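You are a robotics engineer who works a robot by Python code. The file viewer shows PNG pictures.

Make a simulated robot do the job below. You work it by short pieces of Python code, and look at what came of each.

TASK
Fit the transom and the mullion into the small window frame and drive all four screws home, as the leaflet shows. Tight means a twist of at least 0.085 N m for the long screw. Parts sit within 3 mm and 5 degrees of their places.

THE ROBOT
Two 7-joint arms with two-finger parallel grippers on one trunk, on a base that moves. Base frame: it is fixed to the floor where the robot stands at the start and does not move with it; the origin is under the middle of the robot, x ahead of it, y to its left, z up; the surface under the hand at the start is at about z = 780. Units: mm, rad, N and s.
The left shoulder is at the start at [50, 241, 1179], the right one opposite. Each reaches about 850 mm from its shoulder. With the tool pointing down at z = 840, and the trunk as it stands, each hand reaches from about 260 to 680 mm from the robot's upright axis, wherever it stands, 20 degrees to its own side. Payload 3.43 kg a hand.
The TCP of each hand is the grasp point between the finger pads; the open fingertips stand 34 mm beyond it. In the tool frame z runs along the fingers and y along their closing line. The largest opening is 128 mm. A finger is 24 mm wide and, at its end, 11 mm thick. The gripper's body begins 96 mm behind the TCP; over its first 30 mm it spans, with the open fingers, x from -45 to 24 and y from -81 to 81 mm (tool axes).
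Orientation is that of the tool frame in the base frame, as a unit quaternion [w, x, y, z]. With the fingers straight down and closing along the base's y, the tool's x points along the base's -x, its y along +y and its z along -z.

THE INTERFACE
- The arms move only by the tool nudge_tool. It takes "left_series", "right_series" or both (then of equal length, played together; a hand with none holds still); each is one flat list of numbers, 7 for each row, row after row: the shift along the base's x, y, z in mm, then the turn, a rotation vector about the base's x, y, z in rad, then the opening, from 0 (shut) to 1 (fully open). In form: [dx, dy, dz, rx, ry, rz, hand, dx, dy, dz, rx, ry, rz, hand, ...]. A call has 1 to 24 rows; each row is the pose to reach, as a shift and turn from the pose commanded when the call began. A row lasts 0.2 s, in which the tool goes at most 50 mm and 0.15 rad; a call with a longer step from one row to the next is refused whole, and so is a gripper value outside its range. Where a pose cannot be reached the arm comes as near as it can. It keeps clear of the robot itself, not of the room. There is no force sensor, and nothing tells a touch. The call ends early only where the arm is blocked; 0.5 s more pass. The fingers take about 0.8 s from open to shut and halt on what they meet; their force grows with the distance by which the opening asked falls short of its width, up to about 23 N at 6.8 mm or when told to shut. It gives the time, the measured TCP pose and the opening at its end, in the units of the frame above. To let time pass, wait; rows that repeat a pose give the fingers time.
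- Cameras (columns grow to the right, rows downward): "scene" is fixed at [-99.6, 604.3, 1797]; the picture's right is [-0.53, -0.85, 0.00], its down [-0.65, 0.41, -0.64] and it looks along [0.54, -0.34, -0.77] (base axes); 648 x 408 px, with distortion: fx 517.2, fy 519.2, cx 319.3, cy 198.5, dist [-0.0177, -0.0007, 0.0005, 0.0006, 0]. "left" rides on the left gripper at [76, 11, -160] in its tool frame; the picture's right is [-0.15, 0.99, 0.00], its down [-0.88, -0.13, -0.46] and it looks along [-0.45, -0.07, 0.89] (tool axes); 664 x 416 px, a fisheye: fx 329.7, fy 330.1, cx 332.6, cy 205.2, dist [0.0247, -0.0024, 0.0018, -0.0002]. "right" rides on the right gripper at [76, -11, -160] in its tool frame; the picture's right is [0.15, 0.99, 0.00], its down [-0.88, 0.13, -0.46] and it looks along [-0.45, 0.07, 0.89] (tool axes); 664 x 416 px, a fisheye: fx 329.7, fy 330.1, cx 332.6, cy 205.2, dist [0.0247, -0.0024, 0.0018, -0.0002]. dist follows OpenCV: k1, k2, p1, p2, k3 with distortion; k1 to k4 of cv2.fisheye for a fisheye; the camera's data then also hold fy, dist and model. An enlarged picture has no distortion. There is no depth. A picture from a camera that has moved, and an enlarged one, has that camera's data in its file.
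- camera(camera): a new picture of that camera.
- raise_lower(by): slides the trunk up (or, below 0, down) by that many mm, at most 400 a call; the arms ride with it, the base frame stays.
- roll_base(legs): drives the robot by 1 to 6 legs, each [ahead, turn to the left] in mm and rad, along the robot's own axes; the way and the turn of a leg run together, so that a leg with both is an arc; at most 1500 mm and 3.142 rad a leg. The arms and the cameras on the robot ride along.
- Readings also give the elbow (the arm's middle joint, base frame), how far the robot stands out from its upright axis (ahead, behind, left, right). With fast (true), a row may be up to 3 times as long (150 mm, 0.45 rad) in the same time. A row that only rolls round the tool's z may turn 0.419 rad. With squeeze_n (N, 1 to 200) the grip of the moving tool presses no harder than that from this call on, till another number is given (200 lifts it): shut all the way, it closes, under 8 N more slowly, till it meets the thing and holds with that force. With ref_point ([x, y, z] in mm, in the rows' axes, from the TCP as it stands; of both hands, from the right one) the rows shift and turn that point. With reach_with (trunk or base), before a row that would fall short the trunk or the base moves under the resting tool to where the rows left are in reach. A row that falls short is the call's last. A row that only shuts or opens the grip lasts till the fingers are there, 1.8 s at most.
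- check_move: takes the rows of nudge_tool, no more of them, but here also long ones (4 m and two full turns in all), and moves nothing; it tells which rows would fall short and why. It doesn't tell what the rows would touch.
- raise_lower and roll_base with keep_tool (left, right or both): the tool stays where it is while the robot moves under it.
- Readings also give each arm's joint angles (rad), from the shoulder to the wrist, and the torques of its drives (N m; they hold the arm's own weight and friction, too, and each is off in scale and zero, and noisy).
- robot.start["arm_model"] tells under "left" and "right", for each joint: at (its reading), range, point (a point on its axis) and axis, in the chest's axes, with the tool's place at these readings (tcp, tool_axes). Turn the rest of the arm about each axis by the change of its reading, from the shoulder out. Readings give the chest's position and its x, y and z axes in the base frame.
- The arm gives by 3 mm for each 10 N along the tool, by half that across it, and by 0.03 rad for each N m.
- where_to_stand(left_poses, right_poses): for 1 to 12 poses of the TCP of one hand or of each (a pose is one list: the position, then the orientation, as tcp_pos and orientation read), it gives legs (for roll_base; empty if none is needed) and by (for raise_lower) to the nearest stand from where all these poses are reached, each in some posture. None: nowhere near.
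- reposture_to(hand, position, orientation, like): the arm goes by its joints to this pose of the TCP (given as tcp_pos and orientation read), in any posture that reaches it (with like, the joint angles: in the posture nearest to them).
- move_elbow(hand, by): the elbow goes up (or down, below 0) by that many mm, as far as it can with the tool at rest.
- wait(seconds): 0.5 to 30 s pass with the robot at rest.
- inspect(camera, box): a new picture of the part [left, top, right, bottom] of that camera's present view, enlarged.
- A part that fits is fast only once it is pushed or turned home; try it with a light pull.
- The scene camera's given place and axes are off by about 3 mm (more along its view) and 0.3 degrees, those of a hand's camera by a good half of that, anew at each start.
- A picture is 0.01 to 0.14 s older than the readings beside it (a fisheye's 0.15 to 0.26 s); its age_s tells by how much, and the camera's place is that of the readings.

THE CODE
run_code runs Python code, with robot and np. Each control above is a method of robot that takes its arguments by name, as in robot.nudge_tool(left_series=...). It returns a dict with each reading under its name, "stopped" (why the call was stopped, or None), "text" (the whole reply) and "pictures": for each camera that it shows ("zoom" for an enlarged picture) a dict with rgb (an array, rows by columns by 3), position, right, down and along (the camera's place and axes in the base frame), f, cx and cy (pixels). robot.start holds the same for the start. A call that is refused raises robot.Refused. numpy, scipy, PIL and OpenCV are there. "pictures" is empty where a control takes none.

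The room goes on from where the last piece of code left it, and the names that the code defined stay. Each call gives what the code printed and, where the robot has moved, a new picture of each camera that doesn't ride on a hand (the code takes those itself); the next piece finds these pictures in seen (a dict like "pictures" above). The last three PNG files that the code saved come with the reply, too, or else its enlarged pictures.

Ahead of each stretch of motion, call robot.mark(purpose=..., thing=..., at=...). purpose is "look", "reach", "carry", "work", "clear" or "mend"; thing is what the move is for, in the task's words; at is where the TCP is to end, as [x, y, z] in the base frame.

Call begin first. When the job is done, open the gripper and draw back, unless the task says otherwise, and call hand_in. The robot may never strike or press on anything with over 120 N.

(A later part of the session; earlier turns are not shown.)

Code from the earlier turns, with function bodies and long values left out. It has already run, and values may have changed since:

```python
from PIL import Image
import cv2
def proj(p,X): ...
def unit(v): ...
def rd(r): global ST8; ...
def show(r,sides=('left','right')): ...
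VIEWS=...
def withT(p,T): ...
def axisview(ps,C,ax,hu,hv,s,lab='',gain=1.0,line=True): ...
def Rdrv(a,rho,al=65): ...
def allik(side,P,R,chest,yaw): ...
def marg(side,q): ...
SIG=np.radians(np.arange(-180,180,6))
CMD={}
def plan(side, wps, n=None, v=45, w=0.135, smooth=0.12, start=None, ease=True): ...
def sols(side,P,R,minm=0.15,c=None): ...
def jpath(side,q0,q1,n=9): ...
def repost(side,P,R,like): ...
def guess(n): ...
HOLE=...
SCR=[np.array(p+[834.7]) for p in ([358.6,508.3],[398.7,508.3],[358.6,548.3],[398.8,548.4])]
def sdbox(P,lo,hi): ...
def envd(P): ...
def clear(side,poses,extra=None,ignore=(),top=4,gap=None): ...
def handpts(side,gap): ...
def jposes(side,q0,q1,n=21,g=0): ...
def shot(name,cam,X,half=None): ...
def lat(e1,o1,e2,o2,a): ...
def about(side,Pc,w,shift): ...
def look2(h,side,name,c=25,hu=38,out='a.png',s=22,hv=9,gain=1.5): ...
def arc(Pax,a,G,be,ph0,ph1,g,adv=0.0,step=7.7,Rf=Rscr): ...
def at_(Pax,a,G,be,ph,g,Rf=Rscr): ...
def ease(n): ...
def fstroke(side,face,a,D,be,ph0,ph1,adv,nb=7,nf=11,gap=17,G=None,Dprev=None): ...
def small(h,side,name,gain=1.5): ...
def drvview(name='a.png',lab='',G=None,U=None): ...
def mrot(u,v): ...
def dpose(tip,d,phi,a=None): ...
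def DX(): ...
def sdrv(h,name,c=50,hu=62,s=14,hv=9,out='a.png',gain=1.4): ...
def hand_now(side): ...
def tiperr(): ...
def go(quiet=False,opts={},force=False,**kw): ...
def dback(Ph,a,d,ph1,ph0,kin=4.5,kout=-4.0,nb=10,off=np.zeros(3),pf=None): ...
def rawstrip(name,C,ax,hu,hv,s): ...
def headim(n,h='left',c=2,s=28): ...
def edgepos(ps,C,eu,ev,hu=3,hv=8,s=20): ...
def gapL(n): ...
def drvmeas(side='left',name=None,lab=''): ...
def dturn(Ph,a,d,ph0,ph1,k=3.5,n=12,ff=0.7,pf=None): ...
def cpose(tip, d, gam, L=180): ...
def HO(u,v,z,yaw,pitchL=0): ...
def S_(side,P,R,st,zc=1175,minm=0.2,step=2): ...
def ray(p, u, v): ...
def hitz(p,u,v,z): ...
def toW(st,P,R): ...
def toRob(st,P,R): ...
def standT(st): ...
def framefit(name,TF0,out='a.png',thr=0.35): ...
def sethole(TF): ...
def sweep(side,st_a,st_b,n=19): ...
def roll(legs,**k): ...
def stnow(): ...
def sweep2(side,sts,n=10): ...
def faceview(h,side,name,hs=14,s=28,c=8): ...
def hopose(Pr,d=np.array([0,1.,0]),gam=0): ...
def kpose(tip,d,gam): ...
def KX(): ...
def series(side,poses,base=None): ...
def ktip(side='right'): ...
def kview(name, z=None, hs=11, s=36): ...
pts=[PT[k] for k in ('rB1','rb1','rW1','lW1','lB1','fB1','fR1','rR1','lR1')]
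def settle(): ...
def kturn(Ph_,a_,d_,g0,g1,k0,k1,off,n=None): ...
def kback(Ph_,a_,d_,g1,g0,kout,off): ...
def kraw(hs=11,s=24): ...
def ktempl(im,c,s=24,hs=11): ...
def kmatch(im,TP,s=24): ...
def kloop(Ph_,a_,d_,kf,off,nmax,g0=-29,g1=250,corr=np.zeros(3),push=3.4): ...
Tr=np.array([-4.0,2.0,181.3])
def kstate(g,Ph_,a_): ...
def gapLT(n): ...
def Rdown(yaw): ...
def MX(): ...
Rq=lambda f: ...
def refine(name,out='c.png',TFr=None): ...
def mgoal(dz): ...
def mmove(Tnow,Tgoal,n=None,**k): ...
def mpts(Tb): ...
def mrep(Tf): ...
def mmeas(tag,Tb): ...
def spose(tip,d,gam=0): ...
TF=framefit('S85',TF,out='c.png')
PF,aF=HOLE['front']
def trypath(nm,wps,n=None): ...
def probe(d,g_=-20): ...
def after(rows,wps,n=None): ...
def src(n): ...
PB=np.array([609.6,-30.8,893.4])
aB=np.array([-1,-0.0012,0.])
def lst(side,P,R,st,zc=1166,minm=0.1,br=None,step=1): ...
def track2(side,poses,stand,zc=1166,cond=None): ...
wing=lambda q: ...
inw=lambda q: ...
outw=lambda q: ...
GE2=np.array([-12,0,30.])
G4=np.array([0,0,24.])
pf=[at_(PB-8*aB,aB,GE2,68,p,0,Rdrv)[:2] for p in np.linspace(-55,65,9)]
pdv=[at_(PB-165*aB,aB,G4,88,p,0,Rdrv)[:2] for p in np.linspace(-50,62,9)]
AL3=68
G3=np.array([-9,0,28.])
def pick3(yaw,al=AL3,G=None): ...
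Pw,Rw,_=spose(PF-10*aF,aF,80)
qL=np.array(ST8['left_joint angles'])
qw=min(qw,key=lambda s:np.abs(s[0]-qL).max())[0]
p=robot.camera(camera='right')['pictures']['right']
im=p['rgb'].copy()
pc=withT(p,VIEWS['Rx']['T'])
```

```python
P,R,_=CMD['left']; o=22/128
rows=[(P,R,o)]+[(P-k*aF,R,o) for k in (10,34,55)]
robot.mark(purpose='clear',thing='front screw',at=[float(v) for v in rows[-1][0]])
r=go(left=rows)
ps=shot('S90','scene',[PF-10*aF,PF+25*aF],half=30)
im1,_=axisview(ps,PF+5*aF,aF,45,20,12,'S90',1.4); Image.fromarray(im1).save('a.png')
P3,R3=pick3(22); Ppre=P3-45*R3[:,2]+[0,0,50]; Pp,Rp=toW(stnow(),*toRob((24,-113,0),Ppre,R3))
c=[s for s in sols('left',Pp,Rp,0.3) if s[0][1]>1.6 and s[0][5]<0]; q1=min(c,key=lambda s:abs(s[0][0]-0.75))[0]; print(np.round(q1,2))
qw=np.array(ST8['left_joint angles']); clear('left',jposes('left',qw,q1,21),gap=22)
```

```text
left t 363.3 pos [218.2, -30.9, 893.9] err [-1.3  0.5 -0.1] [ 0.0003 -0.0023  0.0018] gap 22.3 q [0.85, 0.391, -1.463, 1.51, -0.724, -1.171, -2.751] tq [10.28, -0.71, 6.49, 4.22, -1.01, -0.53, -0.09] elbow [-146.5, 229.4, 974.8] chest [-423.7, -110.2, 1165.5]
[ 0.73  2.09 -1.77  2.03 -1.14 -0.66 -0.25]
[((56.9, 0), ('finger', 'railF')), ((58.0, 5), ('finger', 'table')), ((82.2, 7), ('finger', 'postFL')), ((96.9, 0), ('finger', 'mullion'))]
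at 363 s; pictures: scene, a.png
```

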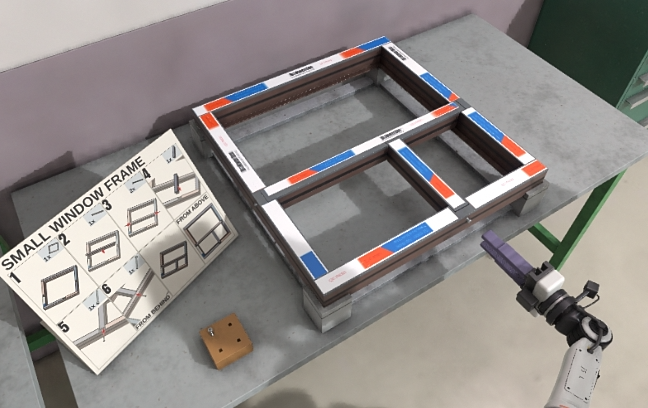

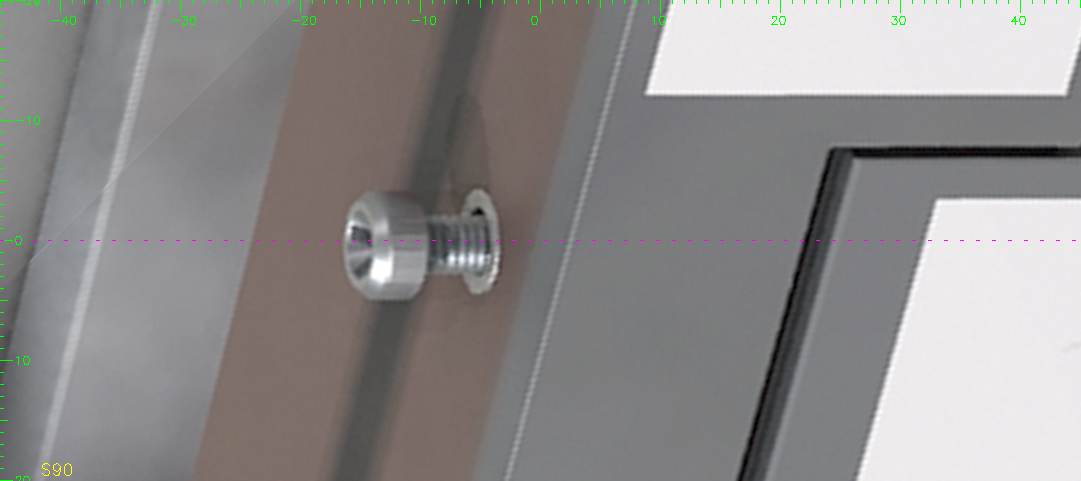

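```python
robot.mark(purpose='reach',thing='last screw (wait at the left, out of the right arm\'s way)',at=[float(v) for v in Pp])
r=repost('left',Pp,Rp,q1)
Pk,Rk,_=kpose(PF-70*aF+[0,-6,8],aF,-209)
c=[s for s in sols('right',Pk,Rk,0.2) if s[0][5]>0 and s[0][1]<1]; q2=min(c,key=lambda s:abs(s[2]-132))[0]; print(np.round(Pk),np.round(q2,2))
qR=np.array(ST8['right_joint angles']); J=jposes('right',qR,q2,31); clear('right',J,KX(),gap=29)
A,B=J[0][0],J[-1][0]; u=unit(B-A); print('bulge',max(np.linalg.norm((p[0]-A)-u*((p[0]-A)@u)) for p in J),'sink',min(A[2],B[2])-min(p[0][2] for p in J))
for p in J[18::2]: print(np.round(p[0]+p[1]@Tr))
```

```text
t: 367.0 None pos [-103.5, 526.1, 920.7] err [0.7 1.1 0.3] [-0.0005  0.0039 -0.0035] q [0.724, 2.082, -1.763, 2.023, -1.147, -0.663, -0.243] elbow [-464.9, 411.3, 1264.7] chest [-423.8, -109.7, 1166.6]
[ 58. -40. 900.] [ 0.65  0.02 -1.59  1.59  2.23  1.59 -2.07]
[((33.5, 24), ('shaft', 'railF')), ((33.5, 24), ('shaft', 'railR')), ((42.8, 25), ('shaft', 'postFR')), ((102.3, 29), ('shaft', 'mullion'))]
bulge 139.64650625005285 sink 15.150992986509436
[ 261. -393.  999.]
[ 271. -356.  969.]
[ 277. -307.  942.]
[ 278. -248.  921.]
[ 272. -182.  907.]
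[ 260. -110.  900.]
[239. -37. 901.]
at 367 s; pictures: scene
```

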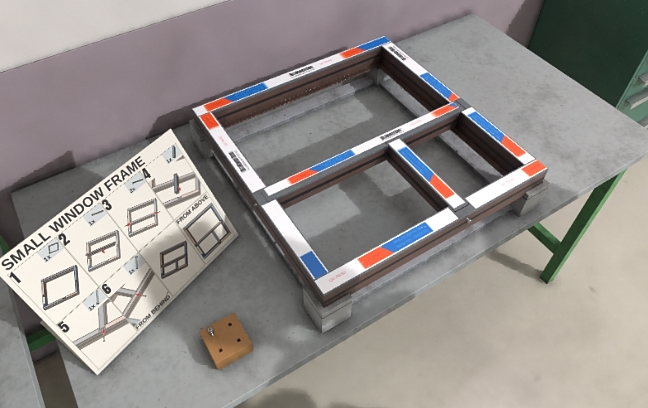

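```python
Pk,Rk,_=kpose(PF-85*aF+[0,-8,18],aF,-209)
c=[s for s in sols('right',Pk,Rk,0.2) if s[0][5]>0 and s[0][1]<1]; q2=min(c,key=lambda s:abs(s[2]-132))[0]
J=jposes('right',qR,q2,31); clear('right',J,KX(),gap=29)
robot.mark(purpose='carry',thing='screwdriver, to the front screw',at=[float(v) for v in Pk])
r=repost('right',Pk,Rk,q2); show(r,('right',))
rows=[kpose(PF-14*aF,aF,-209)]+kturn(PF,aF,aF,-209,70,-4,-3,np.zeros(3))
robot.check_move(right_series=series('right',rows))['text']
c=robot.check_move(right_series=series('right',rows)); print(c['text'])
```

```text
[((47.9, 25), ('shaft', 'railF')), ((48.5, 24), ('shaft', 'railR')), ((57.3, 25), ('shaft', 'postFR')), ((116.6, 29), ('shaft', 'mullion'))]
Traceback (most recent call last):
  File "code221", line 5, in <module>
    r=repost('right',Pk,Rk,q2); show(r,('right',))
  File "code30", line 5, in repost
    r=robot.reposture_to(hand=side,position=[float(v) for v in P],orientation=R2q(R),like=[float(v) for v in like]); rd(r)
Refused: it found no way there; nothing moved
at 367 s; pictures: scene
```

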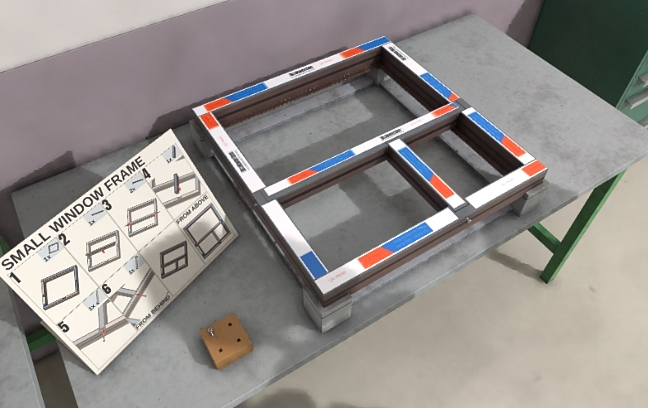

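```python
def bulge(J):
    A,B=J[0][0],J[-1][0]; u=unit(B-A); return round(max(np.linalg.norm((p[0]-A)-u*((p[0]-A)@u)) for p in J)),round(min(A[2],B[2])-min(p[0][2] for p in J))
done=False
for off in ([-100,-30,50],[-110,-80,70],[-120,-140,90]):
    Pk,Rk,_=kpose(PF+np.array(off,float),aF,-209)
    c=[s for s in sols('right',Pk,Rk,0.2) if s[0][5]>0 and s[0][1]<1]; q2=min(c,key=lambda s:abs(s[2]-120))[0]
    J=jposes('right',qR,q2,31); print(off,np.round(q2,2),bulge(J)); clear('right',J,KX(),gap=29)
    robot.mark(purpose='carry',thing='screwdriver, to the front screw',at=[float(v) for v in Pk])
    try:
        r=repost('right',Pk,Rk,q2); done=True; break
    except robot.Refused as e: print('refused',e)
if done:
    rows=[kpose(PF-40*aF,aF,-209),kpose(PF-14*aF,aF,-209)]+kturn(PF,aF,aF,-209,70,-4,-3,np.zeros(3))
    c=robot.check_move(right_series=series('right',rows)); print(c['text'])
```

```text
[-100, -30, 50] [ 0.75  0.09 -1.67  1.84  2.3   1.77 -2.14] (109, 8)
[((77.8, 26), ('shaft', 'railF')), ((79.8, 25), ('shaft', 'railR')), ((95.1, 26), ('shaft', 'postFR')), ((140.0, 29), ('shaft', 'mullion'))]
refused it found no way there; nothing moved
[-110, -80, 70] [ 0.74  0.24 -1.65  2.05  2.28  1.78 -2.21] (78, 1)
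[((110.2, 27), ('shaft', 'railF')), ((112.6, 26), ('shaft', 'railR')), ((126.4, 27), ('shaft', 'postFR')), ((171.0, 30), ('shaft', 'mullion'))]
refused it found no way there; nothing moved
[-120, -140, 90] [ 0.7   0.44 -1.59  2.26  2.25  1.74 -2.26] (49, 0)
[((138.8, 29), ('shaft', 'railF')), ((140.0, 28), ('shaft', 'railR')), ((150.1, 29), ('shaft', 'postFR')), ((210.6, 30), ('shaft', 'table'))]
refused it found no way there; nothing moved
at 367 s; pictures: scene
```

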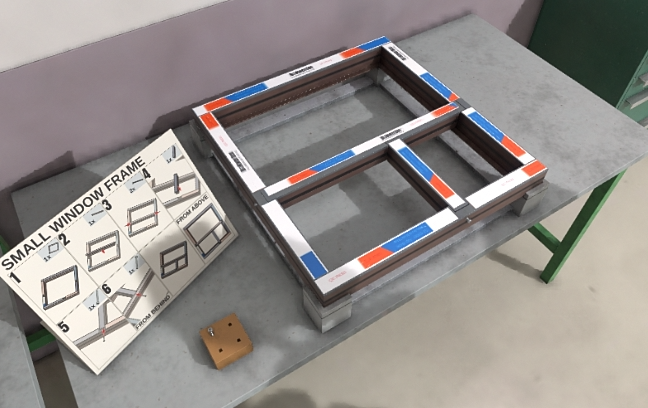

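```python
for g in (-209,-120,-29,70,160):
    for off in ([-14,0,0],[-120,-140,90]):
        c=robot.check_move(right_series=series('right',[kpose(PF+np.array(off,float),aF,g)])); print(g,off,c['text'])
```

```text
-209 [-14, 0, 0] every row is in reach
-209 [-120, -140, 90] every row is in reach
-120 [-14, 0, 0] every row is in reach
-120 [-120, -140, 90] right hand would fall short: row 1 (row 1: joint 4 at its end (1 is at the shoulder); short by 212.0 mm and 1.466 rad; another posture of the arm reaches the last pose; with reach_with the robot looks for a place from which the rows are in reach)
-29 [-14, 0, 0] every row is in reach
-29 [-120, -140, 90] right hand would fall short: row 1 (row 1: joint 4 at its end (1 is at the shoulder); short by 207.0 mm and 0.593 rad; another posture of the arm reaches the last pose; with reach_with the robot looks for a place from which the rows are in reach)
70 [-14, 0, 0] right hand would fall short: row 1 (row 1: joint 2, 7 at its end (1 is at the shoulder); short by 351.0 mm and 1.065 rad; another posture of the arm reaches the last pose; with reach_with the robot looks for a place from which the rows are in reach)
70 [-120, -140, 90] right hand would fall short: row 1 (row 1: joint 2, 4, 7 at its end (1 is at the shoulder); short by 169.0 mm and 0.82 rad; another posture of the arm reaches the last pose; with reach_with the robot looks for a place from which the rows are in reach)
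160 [-14, 0, 0] every row is in reach
160 [-120, -140, 90] every row is in reach
at 367 s; pictures: scene
```

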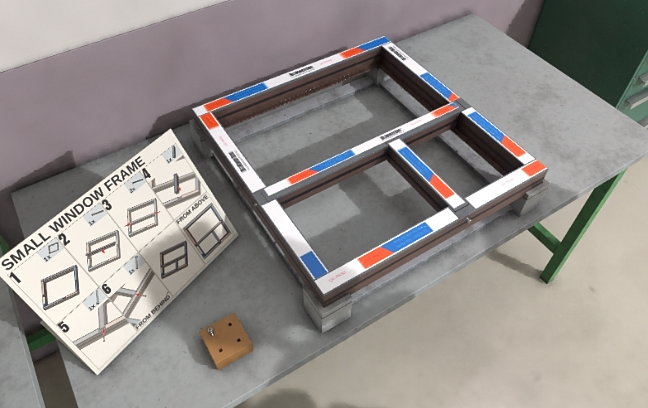

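```python
Pa=kpose(PF-14*aF,aF,-209); Pm=kpose(PF+np.array([-60,-25,25.]),aF,-209)
tr=plan('right',[Pm,Pa],v=45,w=0.135); print(len(tr)); clear('right',tr,KX(),gap=29)
for p in tr: print(np.round(p[0]),np.round(p[0]+p[1]@Tr),np.round(p[1][:,2],2),np.round(p[1][:,0],2))
for g1 in (30,50,70):
    st_=[kpose(PF-4*aF,aF,g) for g in np.linspace(-209,g1,24-len(tr)+1)[1:]]
    c=robot.check_move(right_series=series('right',tr+st_)); print(g1,c['text'])
```

```text
23
[((15.0, 22), ('shaft', 'railF')), ((55.0, 22), ('shaft', 'mullion')), ((110.4, 22), ('shaft', 'table')), ((112.0, 22), ('collar', 'railF'))]
[  -4. -447. 1082.] [ 126. -323. 1057.] [ 0.71  0.69 -0.12] [0.13 0.03 0.99]
[  -1. -428. 1074.] [ 131. -304. 1058.] [ 0.72  0.69 -0.07] [ 0.18 -0.09  0.98]
[   3. -409. 1066.] [ 137. -287. 1058.] [ 0.74  0.68 -0.02] [ 0.22 -0.22  0.95]
[   6. -389. 1057.] [ 143. -270. 1058.] [0.75 0.66 0.03] [ 0.26 -0.33  0.91]
[  10. -370. 1049.] [ 149. -254. 1058.] [0.77 0.64 0.07] [ 0.29 -0.45  0.85]
[  14. -351. 1041.] [ 156. -239. 1057.] [0.79 0.61 0.11] [ 0.32 -0.55  0.77]
[  17. -331. 1033.] [ 163. -226. 1055.] [0.81 0.57 0.15] [ 0.34 -0.65  0.68]
[  21. -312. 1024.] [ 170. -213. 1053.] [0.83 0.54 0.18] [ 0.35 -0.73  0.58]
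[  24. -293. 1016.] [ 177. -200. 1049.] [0.85 0.49 0.2 ] [ 0.36 -0.81  0.47]
[  28. -273. 1008.] [ 184. -189. 1045.] [0.87 0.45 0.22] [ 0.36 -0.86  0.35]
[  31. -254. 1000.] [ 191. -177. 1039.] [0.89 0.4  0.23] [ 0.35 -0.91  0.23]
[  35. -234.  992.] [ 198. -166. 1032.] [0.91 0.35 0.23] [ 0.34 -0.93  0.1 ]
[  39. -215.  983.] [ 205. -156. 1024.] [0.92 0.31 0.23] [ 0.32 -0.95 -0.03]
[  42. -196.  975.] [ 212. -145. 1014.] [0.94 0.26 0.22] [ 0.3  -0.94 -0.16]
[  46. -176.  967.] [ 218. -134. 1004.] [0.96 0.21 0.21] [ 0.26 -0.92 -0.29]
[  49. -157.  959.] [ 224. -123.  992.] [0.97 0.17 0.19] [ 0.23 -0.88 -0.41]
[  53. -138.  951.] [ 230. -111.  980.] [0.98 0.12 0.16] [ 0.19 -0.83 -0.52]
[  57. -118.  942.] [235. -99. 966.] [0.99 0.08 0.12] [ 0.14 -0.77 -0.63]
[ 62. -99. 933.] [242. -86. 951.] [0.99 0.05 0.09] [ 0.1  -0.69 -0.72]
[ 71. -80. 923.] [252. -71. 935.] [1.   0.03 0.05] [ 0.06 -0.62 -0.78]
[ 78. -60. 914.] [260. -56. 919.] [1.   0.   0.01] [ 0.01 -0.53 -0.85]
[100. -41. 900.] [281. -39. 901.] [ 1.   -0.01 -0.01] [-0.01 -0.48 -0.87]
[114. -34. 892.] [295. -31. 893.] [ 1.   -0.01 -0.01] [-0.01 -0.48 -0.87]
30 right hand would fall short: row 24 (row 24: joint 5, 7 at its end (1 is at the shoulder); short by 5.0 mm and 0.611 rad; another posture of the arm reaches the last pose; with reach_with the robot looks for a place from which the rows are in reach)
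50 right hand would fall short: row 24 (row 24: joint 5, 7 at its end (1 is at the shoulder); short by 3.0 mm and 0.297 rad; another posture of the arm reaches the last pose; with reach_with the robot looks for a place from which the rows are in reach)
70 every row is in reach
at 367 s; pictures: scene
```

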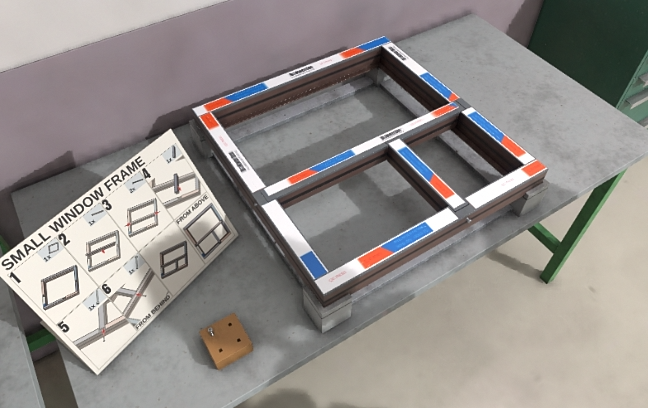

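```python
trs=[tr[i] for i in (3,7,11,15,18,20,22)]
for g1 in (70,):
    st_=[kpose(PF-4*aF,aF,g) for g in np.linspace(-209,g1,15)[1:]]
    c=robot.check_move(right_series=series('right',trs+st_)); print(g1,c['text'])
    st_=[kpose(PF-4*aF,aF,g) for g in np.linspace(-209,-300,10)[1:]]
    c=robot.check_move(right_series=series('right',trs+st_)); print('back',c['text'])
lst('right',*kpose(PF-4*aF,aF,-209)[:2],stnow(),br=1,minm=0.0)
```

```text
70 every row is in reach
back right hand would fall short: row 16 (row 16: joint 5, 7 at its end (1 is at the shoulder); short by 3.0 mm and 0.14 rad; another posture of the arm reaches the last pose; with reach_with the robot looks for a place from which the rows are in reach)
     [ 0.2  -0.24 -0.86  1.38  1.68  0.9  -2.24] 0.16 -180 elbow [-303. -263.  877.] wrist [-112.  -32.  894.]
     [ 0.15 -0.28 -0.8   1.38  1.6   0.83 -2.24] 0.12 -174 elbow [-317. -251.  878.] wrist [-112.  -32.  894.]
     [ 0.1  -0.33 -0.73  1.38  1.52  0.76 -2.24] 0.07 -168 elbow [-331. -238.  880.] wrist [-112.  -32.  894.]
     [ 0.06 -0.38 -0.66  1.38  1.43  0.69 -2.23] 0.02 -162 elbow [-343. -225.  884.] wrist [-112.  -32.  894.]
     [ 1.13 -0.11 -2.01  1.38  2.79  1.67 -1.64] 0.07 90 elbow [-102. -301. 1026.] wrist [-112.  -32.  893.]
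     [ 1.06 -0.08 -1.94  1.38  2.71  1.64 -1.7 ] 0.16 96 elbow [-110. -309. 1011.] wrist [-112.  -32.  893.]
     [ 1.   -0.06 -1.86  1.38  2.62  1.61 -1.76] 0.24 102 elbow [-119. -315.  995.] wrist [-112.  -32.  893.]
     [ 0.94 -0.05 -1.78  1.38  2.54  1.58 -1.82] 0.32 108 elbow [-129. -319.  980.] wrist [-112.  -32.  893.]
     [ 0.87 -0.03 -1.7   1.38  2.46  1.54 -1.88] 0.37 114 elbow [-140. -322.  966.] wrist [-112.  -32.  893.]
     [ 0.81 -0.03 -1.63  1.38  2.39  1.49 -1.93] 0.37 120 elbow [-152. -324.  952.] wrist [-112.  -32.  893.]
     [ 0.74 -0.03 -1.55  1.38  2.31  1.44 -1.98] 0.37 126 elbow [-166. -324.  938.] wrist [-112.  -32.  893.]
     [ 0.68 -0.03 -1.47  1.38  2.24  1.39 -2.02] 0.37 132 elbow [-180. -323.  926.] wrist [-112.  -32.  893.]
     [ 0.61 -0.04 -1.39  1.38  2.17  1.34 -2.06] 0.36 138 elbow [-195. -320.  915.] wrist [-112.  -32.  893.]
     [ 0.55 -0.06 -1.31  1.38  2.1   1.28 -2.1 ] 0.35 144 elbow [-210. -316.  905.] wrist [-112.  -32.  893.]
     [ 0.49 -0.07 -1.23  1.38  2.03  1.22 -2.13] 0.33 150 elbow [-226. -310.  897.] wrist [-112.  -32.  894.]
     [ 0.42 -0.1  -1.15  1.38  1.96  1.16 -2.16] 0.3 156 elbow [-242. -303.  890.] wrist [-112.  -32.  894.]
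     [ 0.36 -0.13 -1.08  1.38  1.89  1.09 -2.19] 0.27 162 elbow [-257. -295.  884.] wrist [-112.  -32.  894.]
     [ 0.31 -0.16 -1.01  1.38  1.82  1.03 -2.21] 0.24 168 elbow [-273. -285.  880.] wrist [-112.  -32.  894.]
     [ 0.25 -0.2  -0.93  1.38  1.75  0.96 -2.23] 0.2 174 elbow [-288. -275.  878.] wrist [-112.  -32.  894.]
at 367 s; pictures: scene
```

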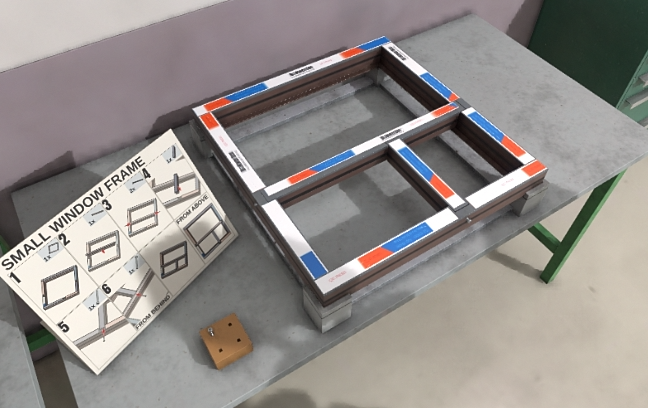

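```python
g0F=-245
Pa=kpose(PF-18*aF,aF,g0F); Pm=kpose(PF+np.array([-65,-22,22.]),aF,g0F)
tr=plan('right',[Pm,Pa],v=40,w=0.13); tr=tr[:-1]+[kpose(PF-21*aF,aF,g0F),Pa]; print(len(tr)); clear('right',tr,KX(),gap=29)
print([np.round(p[0]+p[1]@Tr).tolist() for p in tr[-6:]])
trs=[tr[i] for i in (3,7,11,14,16,len(tr)-1)]
c=robot.check_move(right_series=series('right',trs+[kpose(PF-4*aF,aF,g) for g in np.linspace(g0F,g0F+279,15)[1:]])); print(c['text'])
if 'every row' in c['text']:
    robot.mark(purpose='carry',thing='screwdriver, to the front screw',at=[float(v) for v in Pa[0]])
    r=go(right=tr); r=settle(); show(r,('right',)); print('tip',np.round(ktip()-PF,2))
    ps=shot('S91','scene',[PF-25*aF,PF+5*aF],half=30)
    im1,_=axisview(ps,PF-15*aF,aF,45,20,12,'S91',1.4); Image.fromarray(im1).save('a.png')
    Image.fromarray(kview('R91',hs=16,s=26)).save('b.png')
```

```text
21
[((19.0, 20), ('shaft', 'railF')), ((59.0, 20), ('shaft', 'mullion')), ((110.4, 19), ('shaft', 'table')), ((116.0, 20), ('collar', 'railF'))]
[[236.0, -83.0, 946.0], [247.0, -68.0, 930.0], [256.0, -53.0, 915.0], [278.0, -37.0, 899.0], [288.0, -31.0, 893.0], [291.0, -31.0, 893.0]]
right hand would fall short: row 3, 4, 5, 6, 7, 8, 9, 10, 11, 12, 13, 14, 15, 16, 17, 18, 19, 20 (row 3: joint 1, 2 at its end (1 is at the shoulder); short by 103.0 mm and 0.489 rad; another posture of the arm reaches the last pose; with reach_with the robot looks for a place from which the rows are in reach)
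at 367 s; pictures: scene
```

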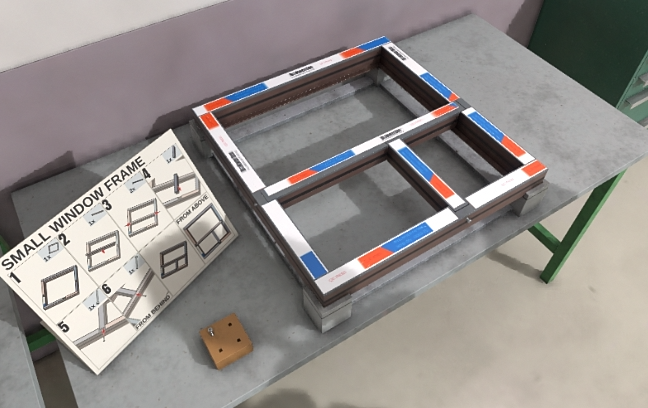

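```python
lst('right',*CMD['right'][:2],stnow(),br=1,minm=0.05)
```

```text
[-0.3   2.49 -0.77  2.09  1.28  1.3  -2.73] 0.08 12 elbow [-292. -551. 1388.] wrist [-174. -622. 1122.]
     [-0.22  2.42 -0.77  2.09  1.22  1.22 -2.7 ] 0.14 18 elbow [-313. -566. 1382.] wrist [-173. -622. 1122.]
     [-0.14  2.36 -0.77  2.09  1.16  1.13 -2.67] 0.21 24 elbow [-334. -580. 1372.] wrist [-173. -622. 1122.]
     [-0.05  2.3  -0.78  2.09  1.09  1.05 -2.62] 0.27 30 elbow [-354. -593. 1360.] wrist [-173. -622. 1122.]
     [ 0.05  2.23 -0.81  2.09  1.01  0.97 -2.57] 0.33 36 elbow [-373. -604. 1346.] wrist [-173. -622. 1122.]
     [ 0.16  2.17 -0.84  2.09  0.92  0.89 -2.5 ] 0.39 42 elbow [-390. -615. 1329.] wrist [-173. -622. 1122.]
     [ 0.29  2.12 -0.89  2.09  0.82  0.82 -2.42] 0.45 48 elbow [-407. -624. 1311.] wrist [-173. -622. 1121.]
     [ 0.43  2.06 -0.96  2.09  0.7   0.76 -2.33] 0.5 54 elbow [-422. -632. 1290.] wrist [-173. -622. 1121.]
     [ 0.6   2.01 -1.05  2.09  0.57  0.7  -2.22] 0.55 60 elbow [-435. -638. 1268.] wrist [-173. -622. 1121.]
     [ 0.79  1.97 -1.18  2.09  0.42  0.66 -2.09] 0.59 66 elbow [-447. -643. 1245.] wrist [-173. -622. 1121.]
     [ 1.02  1.95 -1.33  2.09  0.25  0.63 -1.95] 0.62 72 elbow [-456. -646. 1220.] wrist [-173. -622. 1121.]
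     [ 1.26  1.93 -1.5   2.09  0.08  0.61 -1.79] 0.63 78 elbow [-464. -648. 1195.] wrist [-173. -622. 1121.]
     [ 1.51  1.93 -1.68  2.09 -0.1   0.62 -1.63] 0.63 84 elbow [-469. -647. 1169.] wrist [-173. -622. 1121.]
     [ 1.76  1.95 -1.85  2.09 -0.28  0.63 -1.48] 0.61 90 elbow [-472. -645. 1143.] wrist [-173. -622. 1121.]
     [ 1.97  1.98 -2.    2.09 -0.44  0.67 -1.34] 0.57 96 elbow [-473. -642. 1116.] wrist [-173. -622. 1121.]
     [ 2.16  2.03 -2.11  2.09 -0.59  0.71 -1.21] 0.45 102 elbow [-472. -637. 1090.] wrist [-173. -622. 1122.]
     [ 2.32  2.07 -2.2   2.09 -0.72  0.77 -1.1 ] 0.36 108 elbow [-469. -630. 1065.] wrist [-173. -622. 1122.]
     [ 2.46  2.13 -2.27  2.09 -0.83  0.83 -1.01] 0.3 114 elbow [-463. -621. 1040.] wrist [-173. -622. 1122.]
     [ 2.58  2.19 -2.31  2.09 -0.93  0.9  -0.93] 0.25 120 elbow [-455. -612. 1017.] wrist [-173. -622. 1122.]
     [ 2.69  2.25 -2.34  2.09 -1.02  0.98 -0.87] 0.22 126 elbow [-445. -601.  995.] wrist [-173. -622. 1122.]
     [ 2.78  2.31 -2.36  2.09 -1.1   1.06 -0.82] 0.18 132 elbow [-433. -589.  974.] wrist [-173. -622. 1122.]
     [ 2.87  2.38 -2.37  2.09 -1.17  1.14 -0.77] 0.09 138 elbow [-420. -576.  956.] wrist [-173. -622. 1122.]
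     [ 0.26  0.33  0.88  2.09 -1.55  1.77 -0.64] 0.24 -180 elbow [-289. -467.  891.] wrist [-173. -622. 1122.]
     [ 0.34  0.28  0.91  2.09 -1.6   1.86 -0.64] 0.15 -174 elbow [-267. -452.  893.] wrist [-173. -622. 1122.]
     [ 0.41  0.22  0.95  2.09 -1.65  1.95 -0.65] 0.05 -168 elbow [-246. -437.  897.] wrist [-173. -622. 1122.]
     [ 2.32  0.24  2.2   2.09  1.64  1.94 -2.8 ] 0.07 -30 elbow [-150. -441. 1360.] wrist [-174. -622. 1122.]
     [ 2.39  0.29  2.24  2.09  1.59  1.85 -2.8 ] 0.16 -24 elbow [-168. -457. 1372.] wrist [-174. -622. 1122.]
     [ 2.47  0.35  2.27  2.09  1.54  1.76 -2.8 ] 0.2 -18 elbow [-187. -472. 1382.] wrist [-174. -622. 1122.]
     [ 2.54  0.41  2.3   2.09  1.49  1.66 -2.8 ] 0.2 -12 elbow [-208. -488. 1388.] wrist [-174. -622. 1122.]
     [ 2.61  0.47  2.32  2.09  1.44  1.57 -2.79] 0.21 -6 elbow [-228. -504. 1393.] wrist [-174. -622. 1122.]
     [ 2.69  0.53  2.34  2.09  1.39  1.48 -2.78] 0.22 0 elbow [-249. -520. 1394.] wrist [-174. -622. 1121.]
     [ 2.76  0.59  2.36  2.09  1.34  1.39 -2.76] 0.21 6 elbow [-271. -536. 1393.] wrist [-173. -622. 1121.]
     [ 2.84  0.65  2.37  2.09  1.28  1.3  -2.73] 0.13 12 elbow [-292. -551. 1388.] wrist [-173. -622. 1121.]
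     [-0.98  1.12  1.03  2.09 -0.59  0.71 -1.21] 0.17 102 elbow [-472. -637. 1090.] wrist [-173. -622. 1122.]
     [-0.82  1.07  0.94  2.09 -0.72  0.77 -1.1 ] 0.33 108 elbow [-468. -630. 1065.] wrist [-173. -622. 1122.]
     [-0.68  1.01  0.87  2.09 -0.83  0.83 -1.01] 0.47 114 elbow [-463. -622. 1040.] wrist [-173. -622. 1122.]
     [-0.56  0.95  0.83  2.09 -0.93  0.9  -0.93] 0.59 120 elbow [-455. -612. 1017.] wrist [-173. -622. 1122.]
     [-0.45  0.89  0.8   2.09 -1.02  0.98 -0.87] 0.7 126 elbow [-445. -601.  995.] wrist [-173. -622. 1122.]
     [-0.36  0.83  0.78  2.09 -1.1   1.06 -0.82] 0.79 132 elbow [-433. -589.  974.] wrist [-173. -622. 1122.]
     [-0.27  0.77  0.77  2.09 -1.17  1.14 -0.77] 0.86 138 elbow [-420. -576.  956.] wrist [-173. -622. 1122.]
     [-0.18  0.7   0.77  2.09 -1.23  1.23 -0.74] 0.78 144 elbow [-405. -562.  939.] wrist [-173. -622. 1122.]
     [-0.11  0.64  0.78  2.09 -1.29  1.32 -0.71] 0.69 150 elbow [-388. -547.  925.] wrist [-173. -622. 1122.]
     [-0.03  0.57  0.79  2.09 -1.35  1.4  -0.69] 0.6 156 elbow [-370. -531.  913.] wrist [-173. -622. 1122.]
     [ 0.05  0.51  0.8   2.09 -1.4   1.49 -0.67] 0.51 162 elbow [-351. -516.  904.] wrist [-173. -622. 1122.]
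     [ 0.12  0.45  0.82  2.09 -1.45  1.59 -0.65] 0.42 168 elbow [-331. -500.  897.] wrist [-173. -622. 1122.]
     [ 0.19  0.39  0.85  2.09 -1.5   1.68 -0.65] 0.33 174 elbow [-310. -483.  893.] wrist [-173. -622. 1122.]
at 367 s; pictures: none, as the robot has not moved
```

```python
done=False
for off,g,sg in (([-90,-20,30],-235,156),([-100,-60,50],-235,168),([-110,-150,70],-235,168)):
    Pk,Rk,_=kpose(PF+np.array(off,float),aF,g)
    c=[s for s in sols('right',Pk,Rk,0.15) if s[0][5]>0 and s[0][1]<1]; q2=min(c,key=lambda s:abs(s[2]-sg))[0]
    J=jposes('right',qR,q2,31); print(off,np.round(q2,2),bulge(J)); clear('right',J,KX(),gap=29)
    xs=max((p[0]+p[1]@Tr)[0] for p in J); print('max tip x',xs)
    if xs>275: continue
    robot.mark(purpose='carry',thing='screwdriver, to the front screw',at=[float(v) for v in Pk])
    try:
        r=repost('right',Pk,Rk,q2); done=True; break
    except robot.Refused as e: print('refused',e)
print(done)
```

```text
[-90, -20, 30] [ 0.35  0.03 -1.31  1.74  1.96  1.38 -2.76] (115, 22)
[((69.3, 25), ('shaft', 'railF')), ((71.2, 24), ('shaft', 'railR')), ((74.2, 25), ('shaft', 'postFR')), ((128.1, 29), ('shaft', 'mullion'))]
max tip x 245.45348035903032
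t: 373.6 None pos [36.7, -54.3, 923.5] err [-1.  -0.3  0.5] [-0.0034  0.0002  0.0037] q [0.578, 0.065, -1.527, 1.74, -0.988, -1.592, 0.494] elbow [-204.6, -353.0, 906.3] chest [-423.9, -109.7, 1166.3]
True
at 374 s; pictures: scene
```

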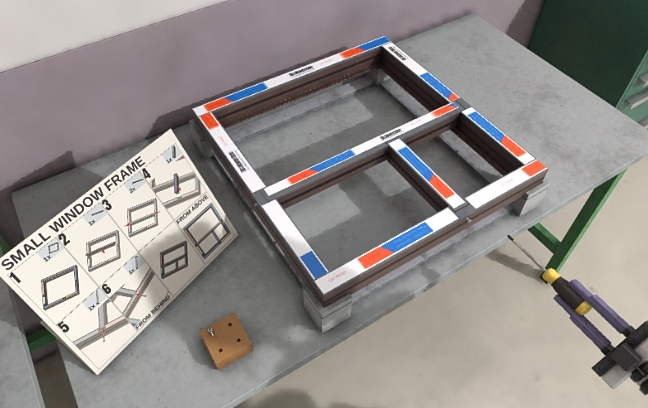

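```python
show(r,('right',))
print(pts if 'pts' in globals() and np.size(pts)<60 else '')
FP=np.array([[330,300,910],[330,-250,910],[600,310,910],[600,-250,910],[910,310,910],[910,-250,910],[330,-30,910],[590,-30,910]],float)
shot('S91','scene',FP,half=40); TF2=framefit('S91',TF,out='a.png'); print(np.round(TF[:2,3],2),np.round(TF2[:2,3],2))
Image.fromarray(kview('R91',hs=16,s=26)).save('b.png')
```

```text
t 373.6 stopped None base [-427.0, -114.2, -0.005] chest [-423.9, -109.7, 1166.3]
right [36.7, -54.3, 923.5] [0.625, -0.326, 0.628, -0.329] gap 29.1 q [0.578, 0.065, -1.527, 1.74, -0.988, -1.592, 0.494] tq [8.41, -4.06, 4.82, 5.04, -1.33, 0.04, 0.12] elbow [-204.6, -353.0, 906.3]
[array([ 741.1846, -247.5452,  909.8854]), array([ 549.3718, -247.9268,  909.8802]), array([ 567.2647, -244.8236,  909.874 ]), array([566.5661, 335.5863, 909.8838]), array([408.7669, 332.3295, 909.8876]), array([314.9544,  60.7243, 909.8738]), array([314.8324, 236.6456, 909.8855]), array([ 373.9287, -248.1343,  909.8911]), array([850.1261, 332.851 , 909.8837])]
dx,dy,yaw [-0.0253  0.8813  0.0005] [('rR1', 0.11), ('lW2', 0.08), ('rb1', 0.24), ('lW1', 0.1), ('fW1', 0.03), ('fW2', 0.04), ('rR2', 0.17), ('lB1', 0.09), ('fW3', 0.02), ('lW4', 0.06), ('fW4', 0.01), ('fB1', 0.05), ('fR1', 0.12), ('fB2', 0.07), ('rW1', 0.26), ('fr2', 0.16), ('fR2', 0.11), ('fr1', 0.19), ('rW2', 0.18), ('lW3', 0.08), ('lR1', 0.05), ('rb2', 0.23)]
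[-0.02  0.69] [-0.01  0.58]
at 374 s; pictures: a.png, b.png
```

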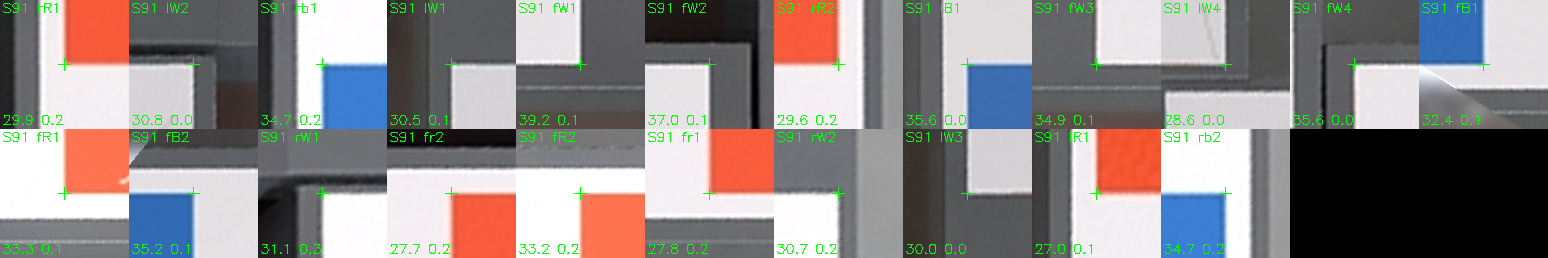

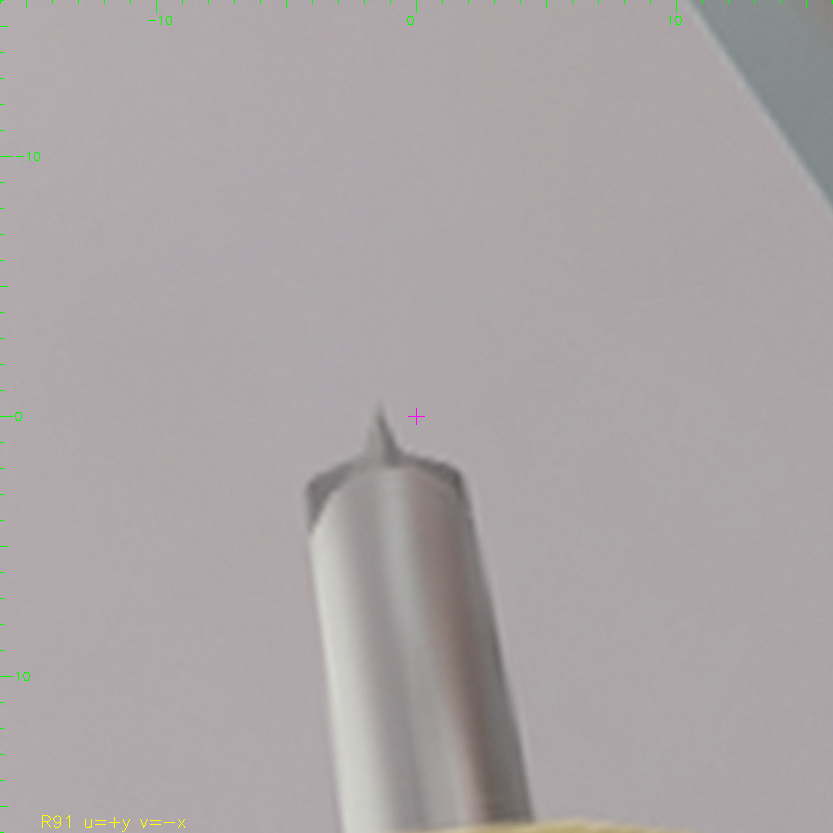

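```python
TF=TF2; sethole(TF); PF=HOLE['front'][0].copy(); print(PF)
g0F=-29; kfF=-10.0
n=8; S=ease(n); t0=PF+np.array([-90,-20,30.]); t1=PF+(kfF-6)*aF
tr=[kpose(t0+(t1-t0)*np.array([s,min(1,s*1.15),min(1,s*1.15)]),aF,125+(g0F-125)*s) for s in S]; clear('right',tr,KX(),gap=29)
c=robot.check_move(right_series=series('right',tr+[kpose(PF-4*aF,aF,g) for g in np.linspace(g0F,250,15)[1:]])); print(c['text'])
if 'every row' in c['text']:
    robot.mark(purpose='carry',thing='screwdriver, to the front screw',at=[float(v) for v in tr[-1][0]])
    r=go(right=tr,opts=dict(fast=True)); r=settle(); show(r,('right',)); print('tip',np.round(ktip()-PF,2))
    ps=shot('S92','scene',[PF-25*aF,PF+5*aF],half=30)
    im1,_=axisview(ps,PF-15*aF,aF,25,12,22,'S92',1.4); Image.fromarray(im1).save('a.png')
    Image.fromarray(kview('R92',hs=12,s=34)).save('b.png')
```

```text
[309.005  -31.3653 893.4   ]
[((17.0, 7), ('shaft', 'railF')), ((57.0, 7), ('shaft', 'mullion')), ((110.3, 7), ('shaft', 'table')), ((114.0, 7), ('collar', 'railF'))]
every row is in reach
right t 375.7 pos [112.8, -31.1, 896.1] err [ 1.1 -1.6  1.3] [-0.0031  0.0054 -0.0011] gap 29.1 q [1.079, -0.087, -1.965, 1.419, -0.429, -1.676, -1.7] tq [12.57, -3.6, 6.65, 2.11, -1.19, -0.59, 0.14] elbow [-108.3, -308.6, 1011.3] chest [-423.6, -110.3, 1164.8]
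t 376.2 stopped None base [-427.0, -114.2, -0.005] chest [-423.7, -110.2, 1164.8]
right [112.6, -30.6, 896.5] [0.174, 0.683, 0.18, 0.686] gap 29.1 q [1.079, -0.087, -1.963, 1.421, -0.431, -1.674, -1.698] tq [11.68, -3.04, 6.48, 1.86, -1.27, -0.66, 0.19] elbow [-108.3, -308.6, 1011.3]
tip [-15.33  -1.38   0.25]
at 376 s; pictures: scene, a.png, b.png
```

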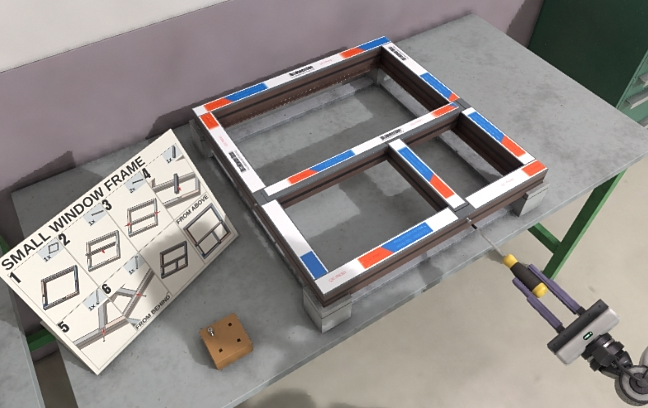

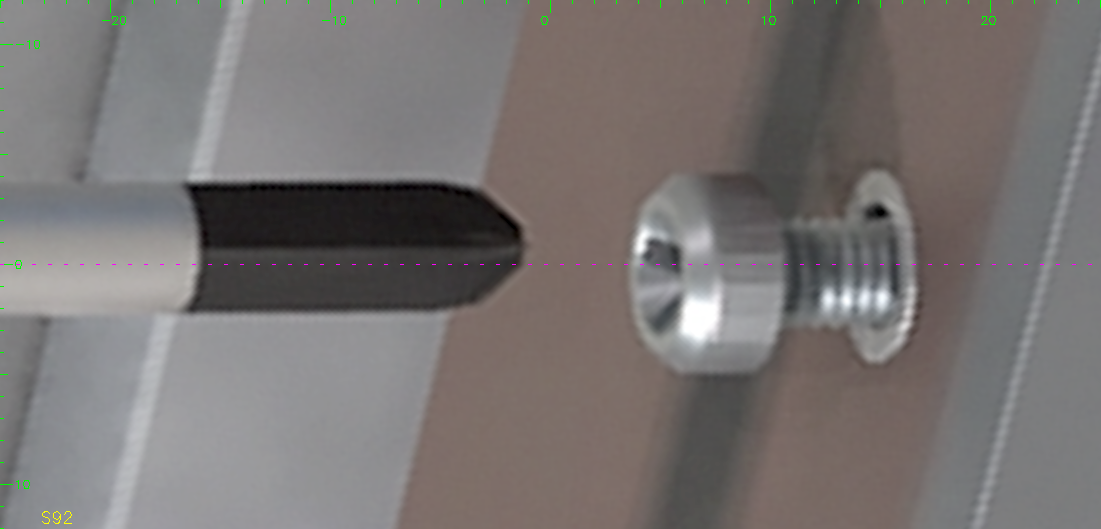

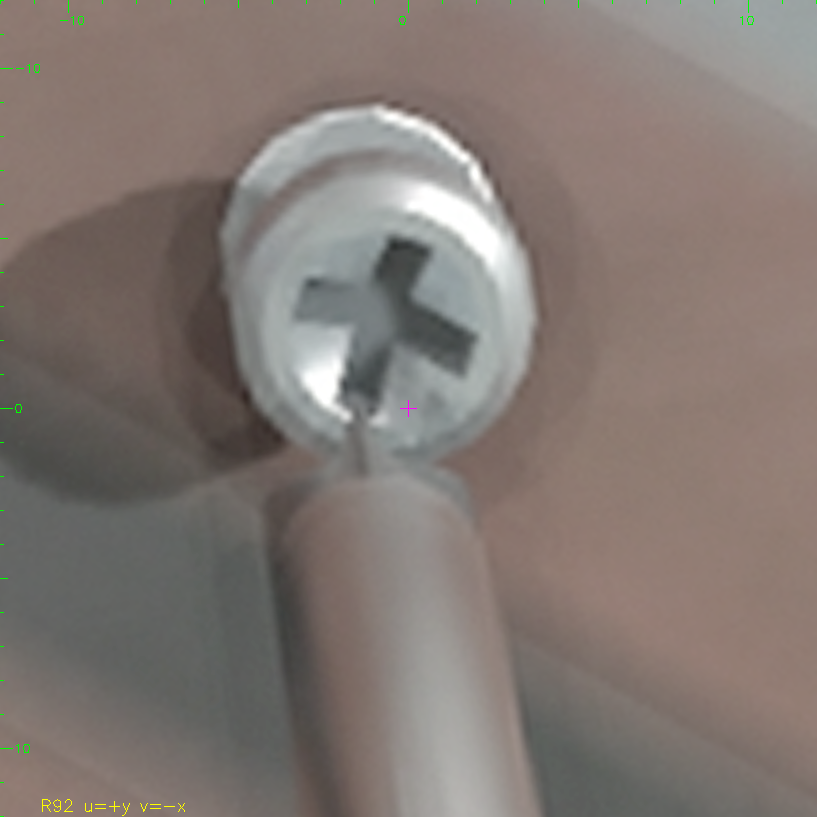

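```python
raw92=kraw(); TP=ktempl(raw92,np.array([-0.68,-2.47]))
Tr=np.array([-5.7,0.6,180.6]); OFF=np.array([0,1.0,0.8])
rows=[kpose(PF+(kfF-3.5)*aF+OFF,aF,-23),kpose(PF+(kfF+0.5)*aF+OFF,aF,-18),kpose(PF+(kfF+3.5)*aF+OFF,aF,-16),kpose(PF+(kfF+5.5)*aF+OFF,aF,-12)]
robot.mark(purpose='work',thing='front screw, set the screwdriver in its recess',at=[float(v) for v in rows[-1][0]])
r=go(right=rows); r=settle(); print('tip',np.round(ktip()-PF,2))
ps=shot('S93','scene',[PF-25*aF,PF+5*aF],half=30)
im1,_=axisview(ps,PF-15*aF,aF,25,12,22,'S93',1.4); Image.fromarray(im1).save('a.png')
Image.fromarray(kview('R93',hs=12,s=34)).save('b.png')
```

```text
right t 377.2 pos [121.2, -28.9, 897.0] err [-2.6  0.7 -0.3] [-0.0017  0.002  -0.0029] gap 29.1 q [1.026, -0.077, -1.89, 1.384, -0.504, -1.628, -1.454] tq [13.59, -1.96, 6.87, 1.23, -1.53, -0.28, 0.17] elbow [-114.7, -308.9, 1001.8] chest [-424.7, -110.9, 1165.2]
tip [-7.22  0.4   0.15]
at 378 s; pictures: scene, a.png, b.png
```

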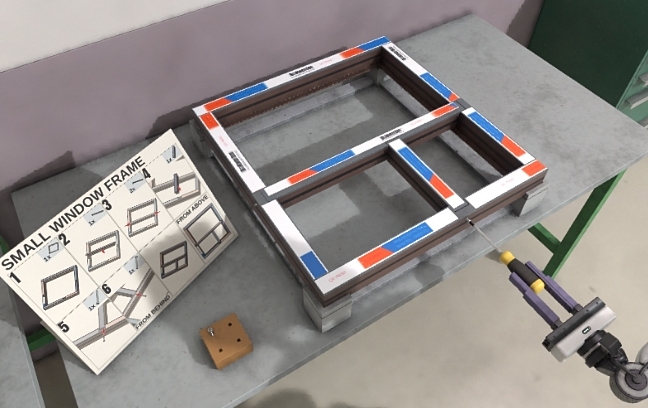

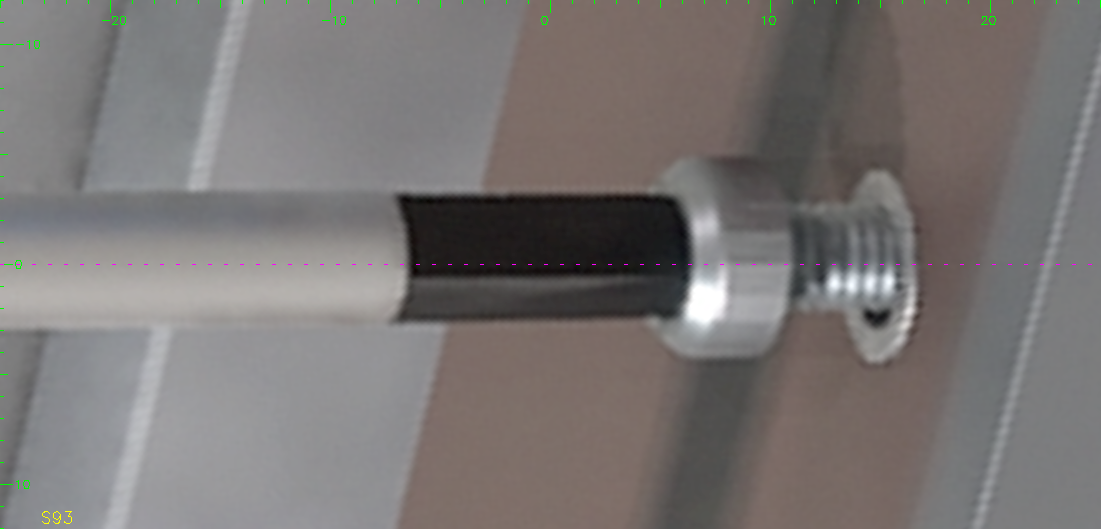

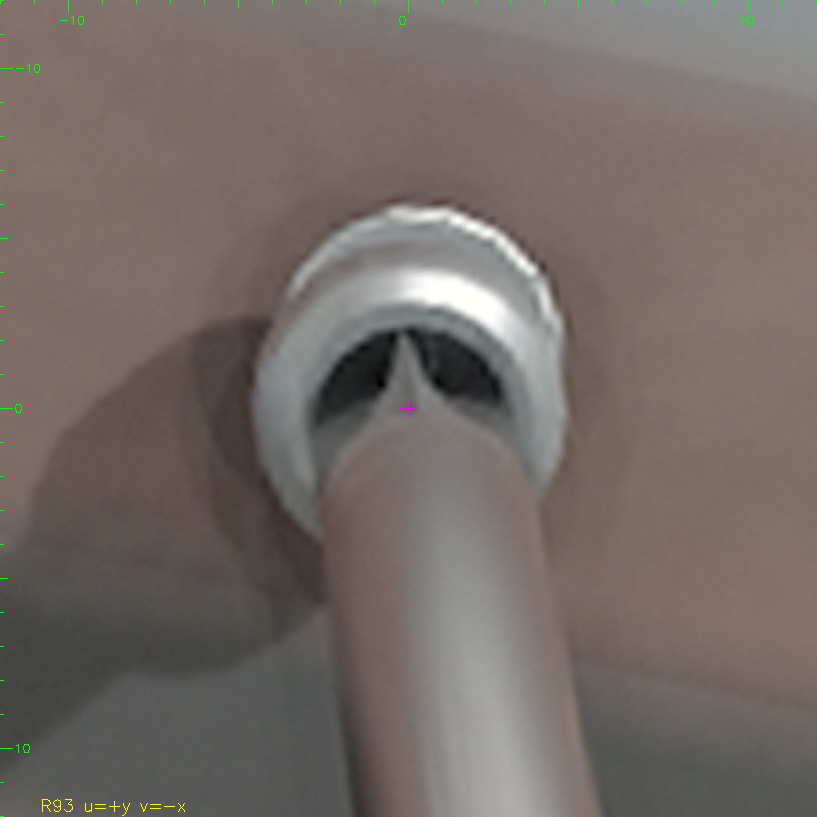

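```python
kfF=-9.7; OFF=np.array([0,0.6,0.3]); kin=kfF+3.1+3.0
rows=kturn(PF,aF,aF,-12,250,kin,kin+1.1,OFF)
robot.mark(purpose='work',thing='front screw, with the screwdriver',at=[float(v) for v in rows[-1][0]])
r=go(right=rows,opts=dict(fast=True)); r=settle(); kstate(250,PF,aF)
ps=shot('S94','scene',[PF-25*aF,PF+5*aF,PF+30*aF],half=30)
im1,_=axisview(ps,PF+10*aF,aF,40,12,18,'S94',1.4); Image.fromarray(im1).save('a.png')
Image.fromarray(kview('R94',hs=12,s=24)).save('b.png')
```

```text
right t 380.5 pos [122.8, -27.3, 893.5] err [-3.   0.8  1.2] [ 0.0002  0.0008 -0.0036] gap 29.1 q [0.417, -0.108, -1.147, 1.381, -1.189, -1.134, 2.702] tq [11.67, -5.62, 5.47, 4.92, -1.21, 0.08, 0.21] elbow [-242.7, -300.1, 889.3] chest [-425.2, -110.9, 1165.1]
gam 250 lag 0.0001 tq7 0.2 gap 29.1 tip [-6.1 -0.3  1.2]
at 381 s; pictures: scene, a.png, b.png
```

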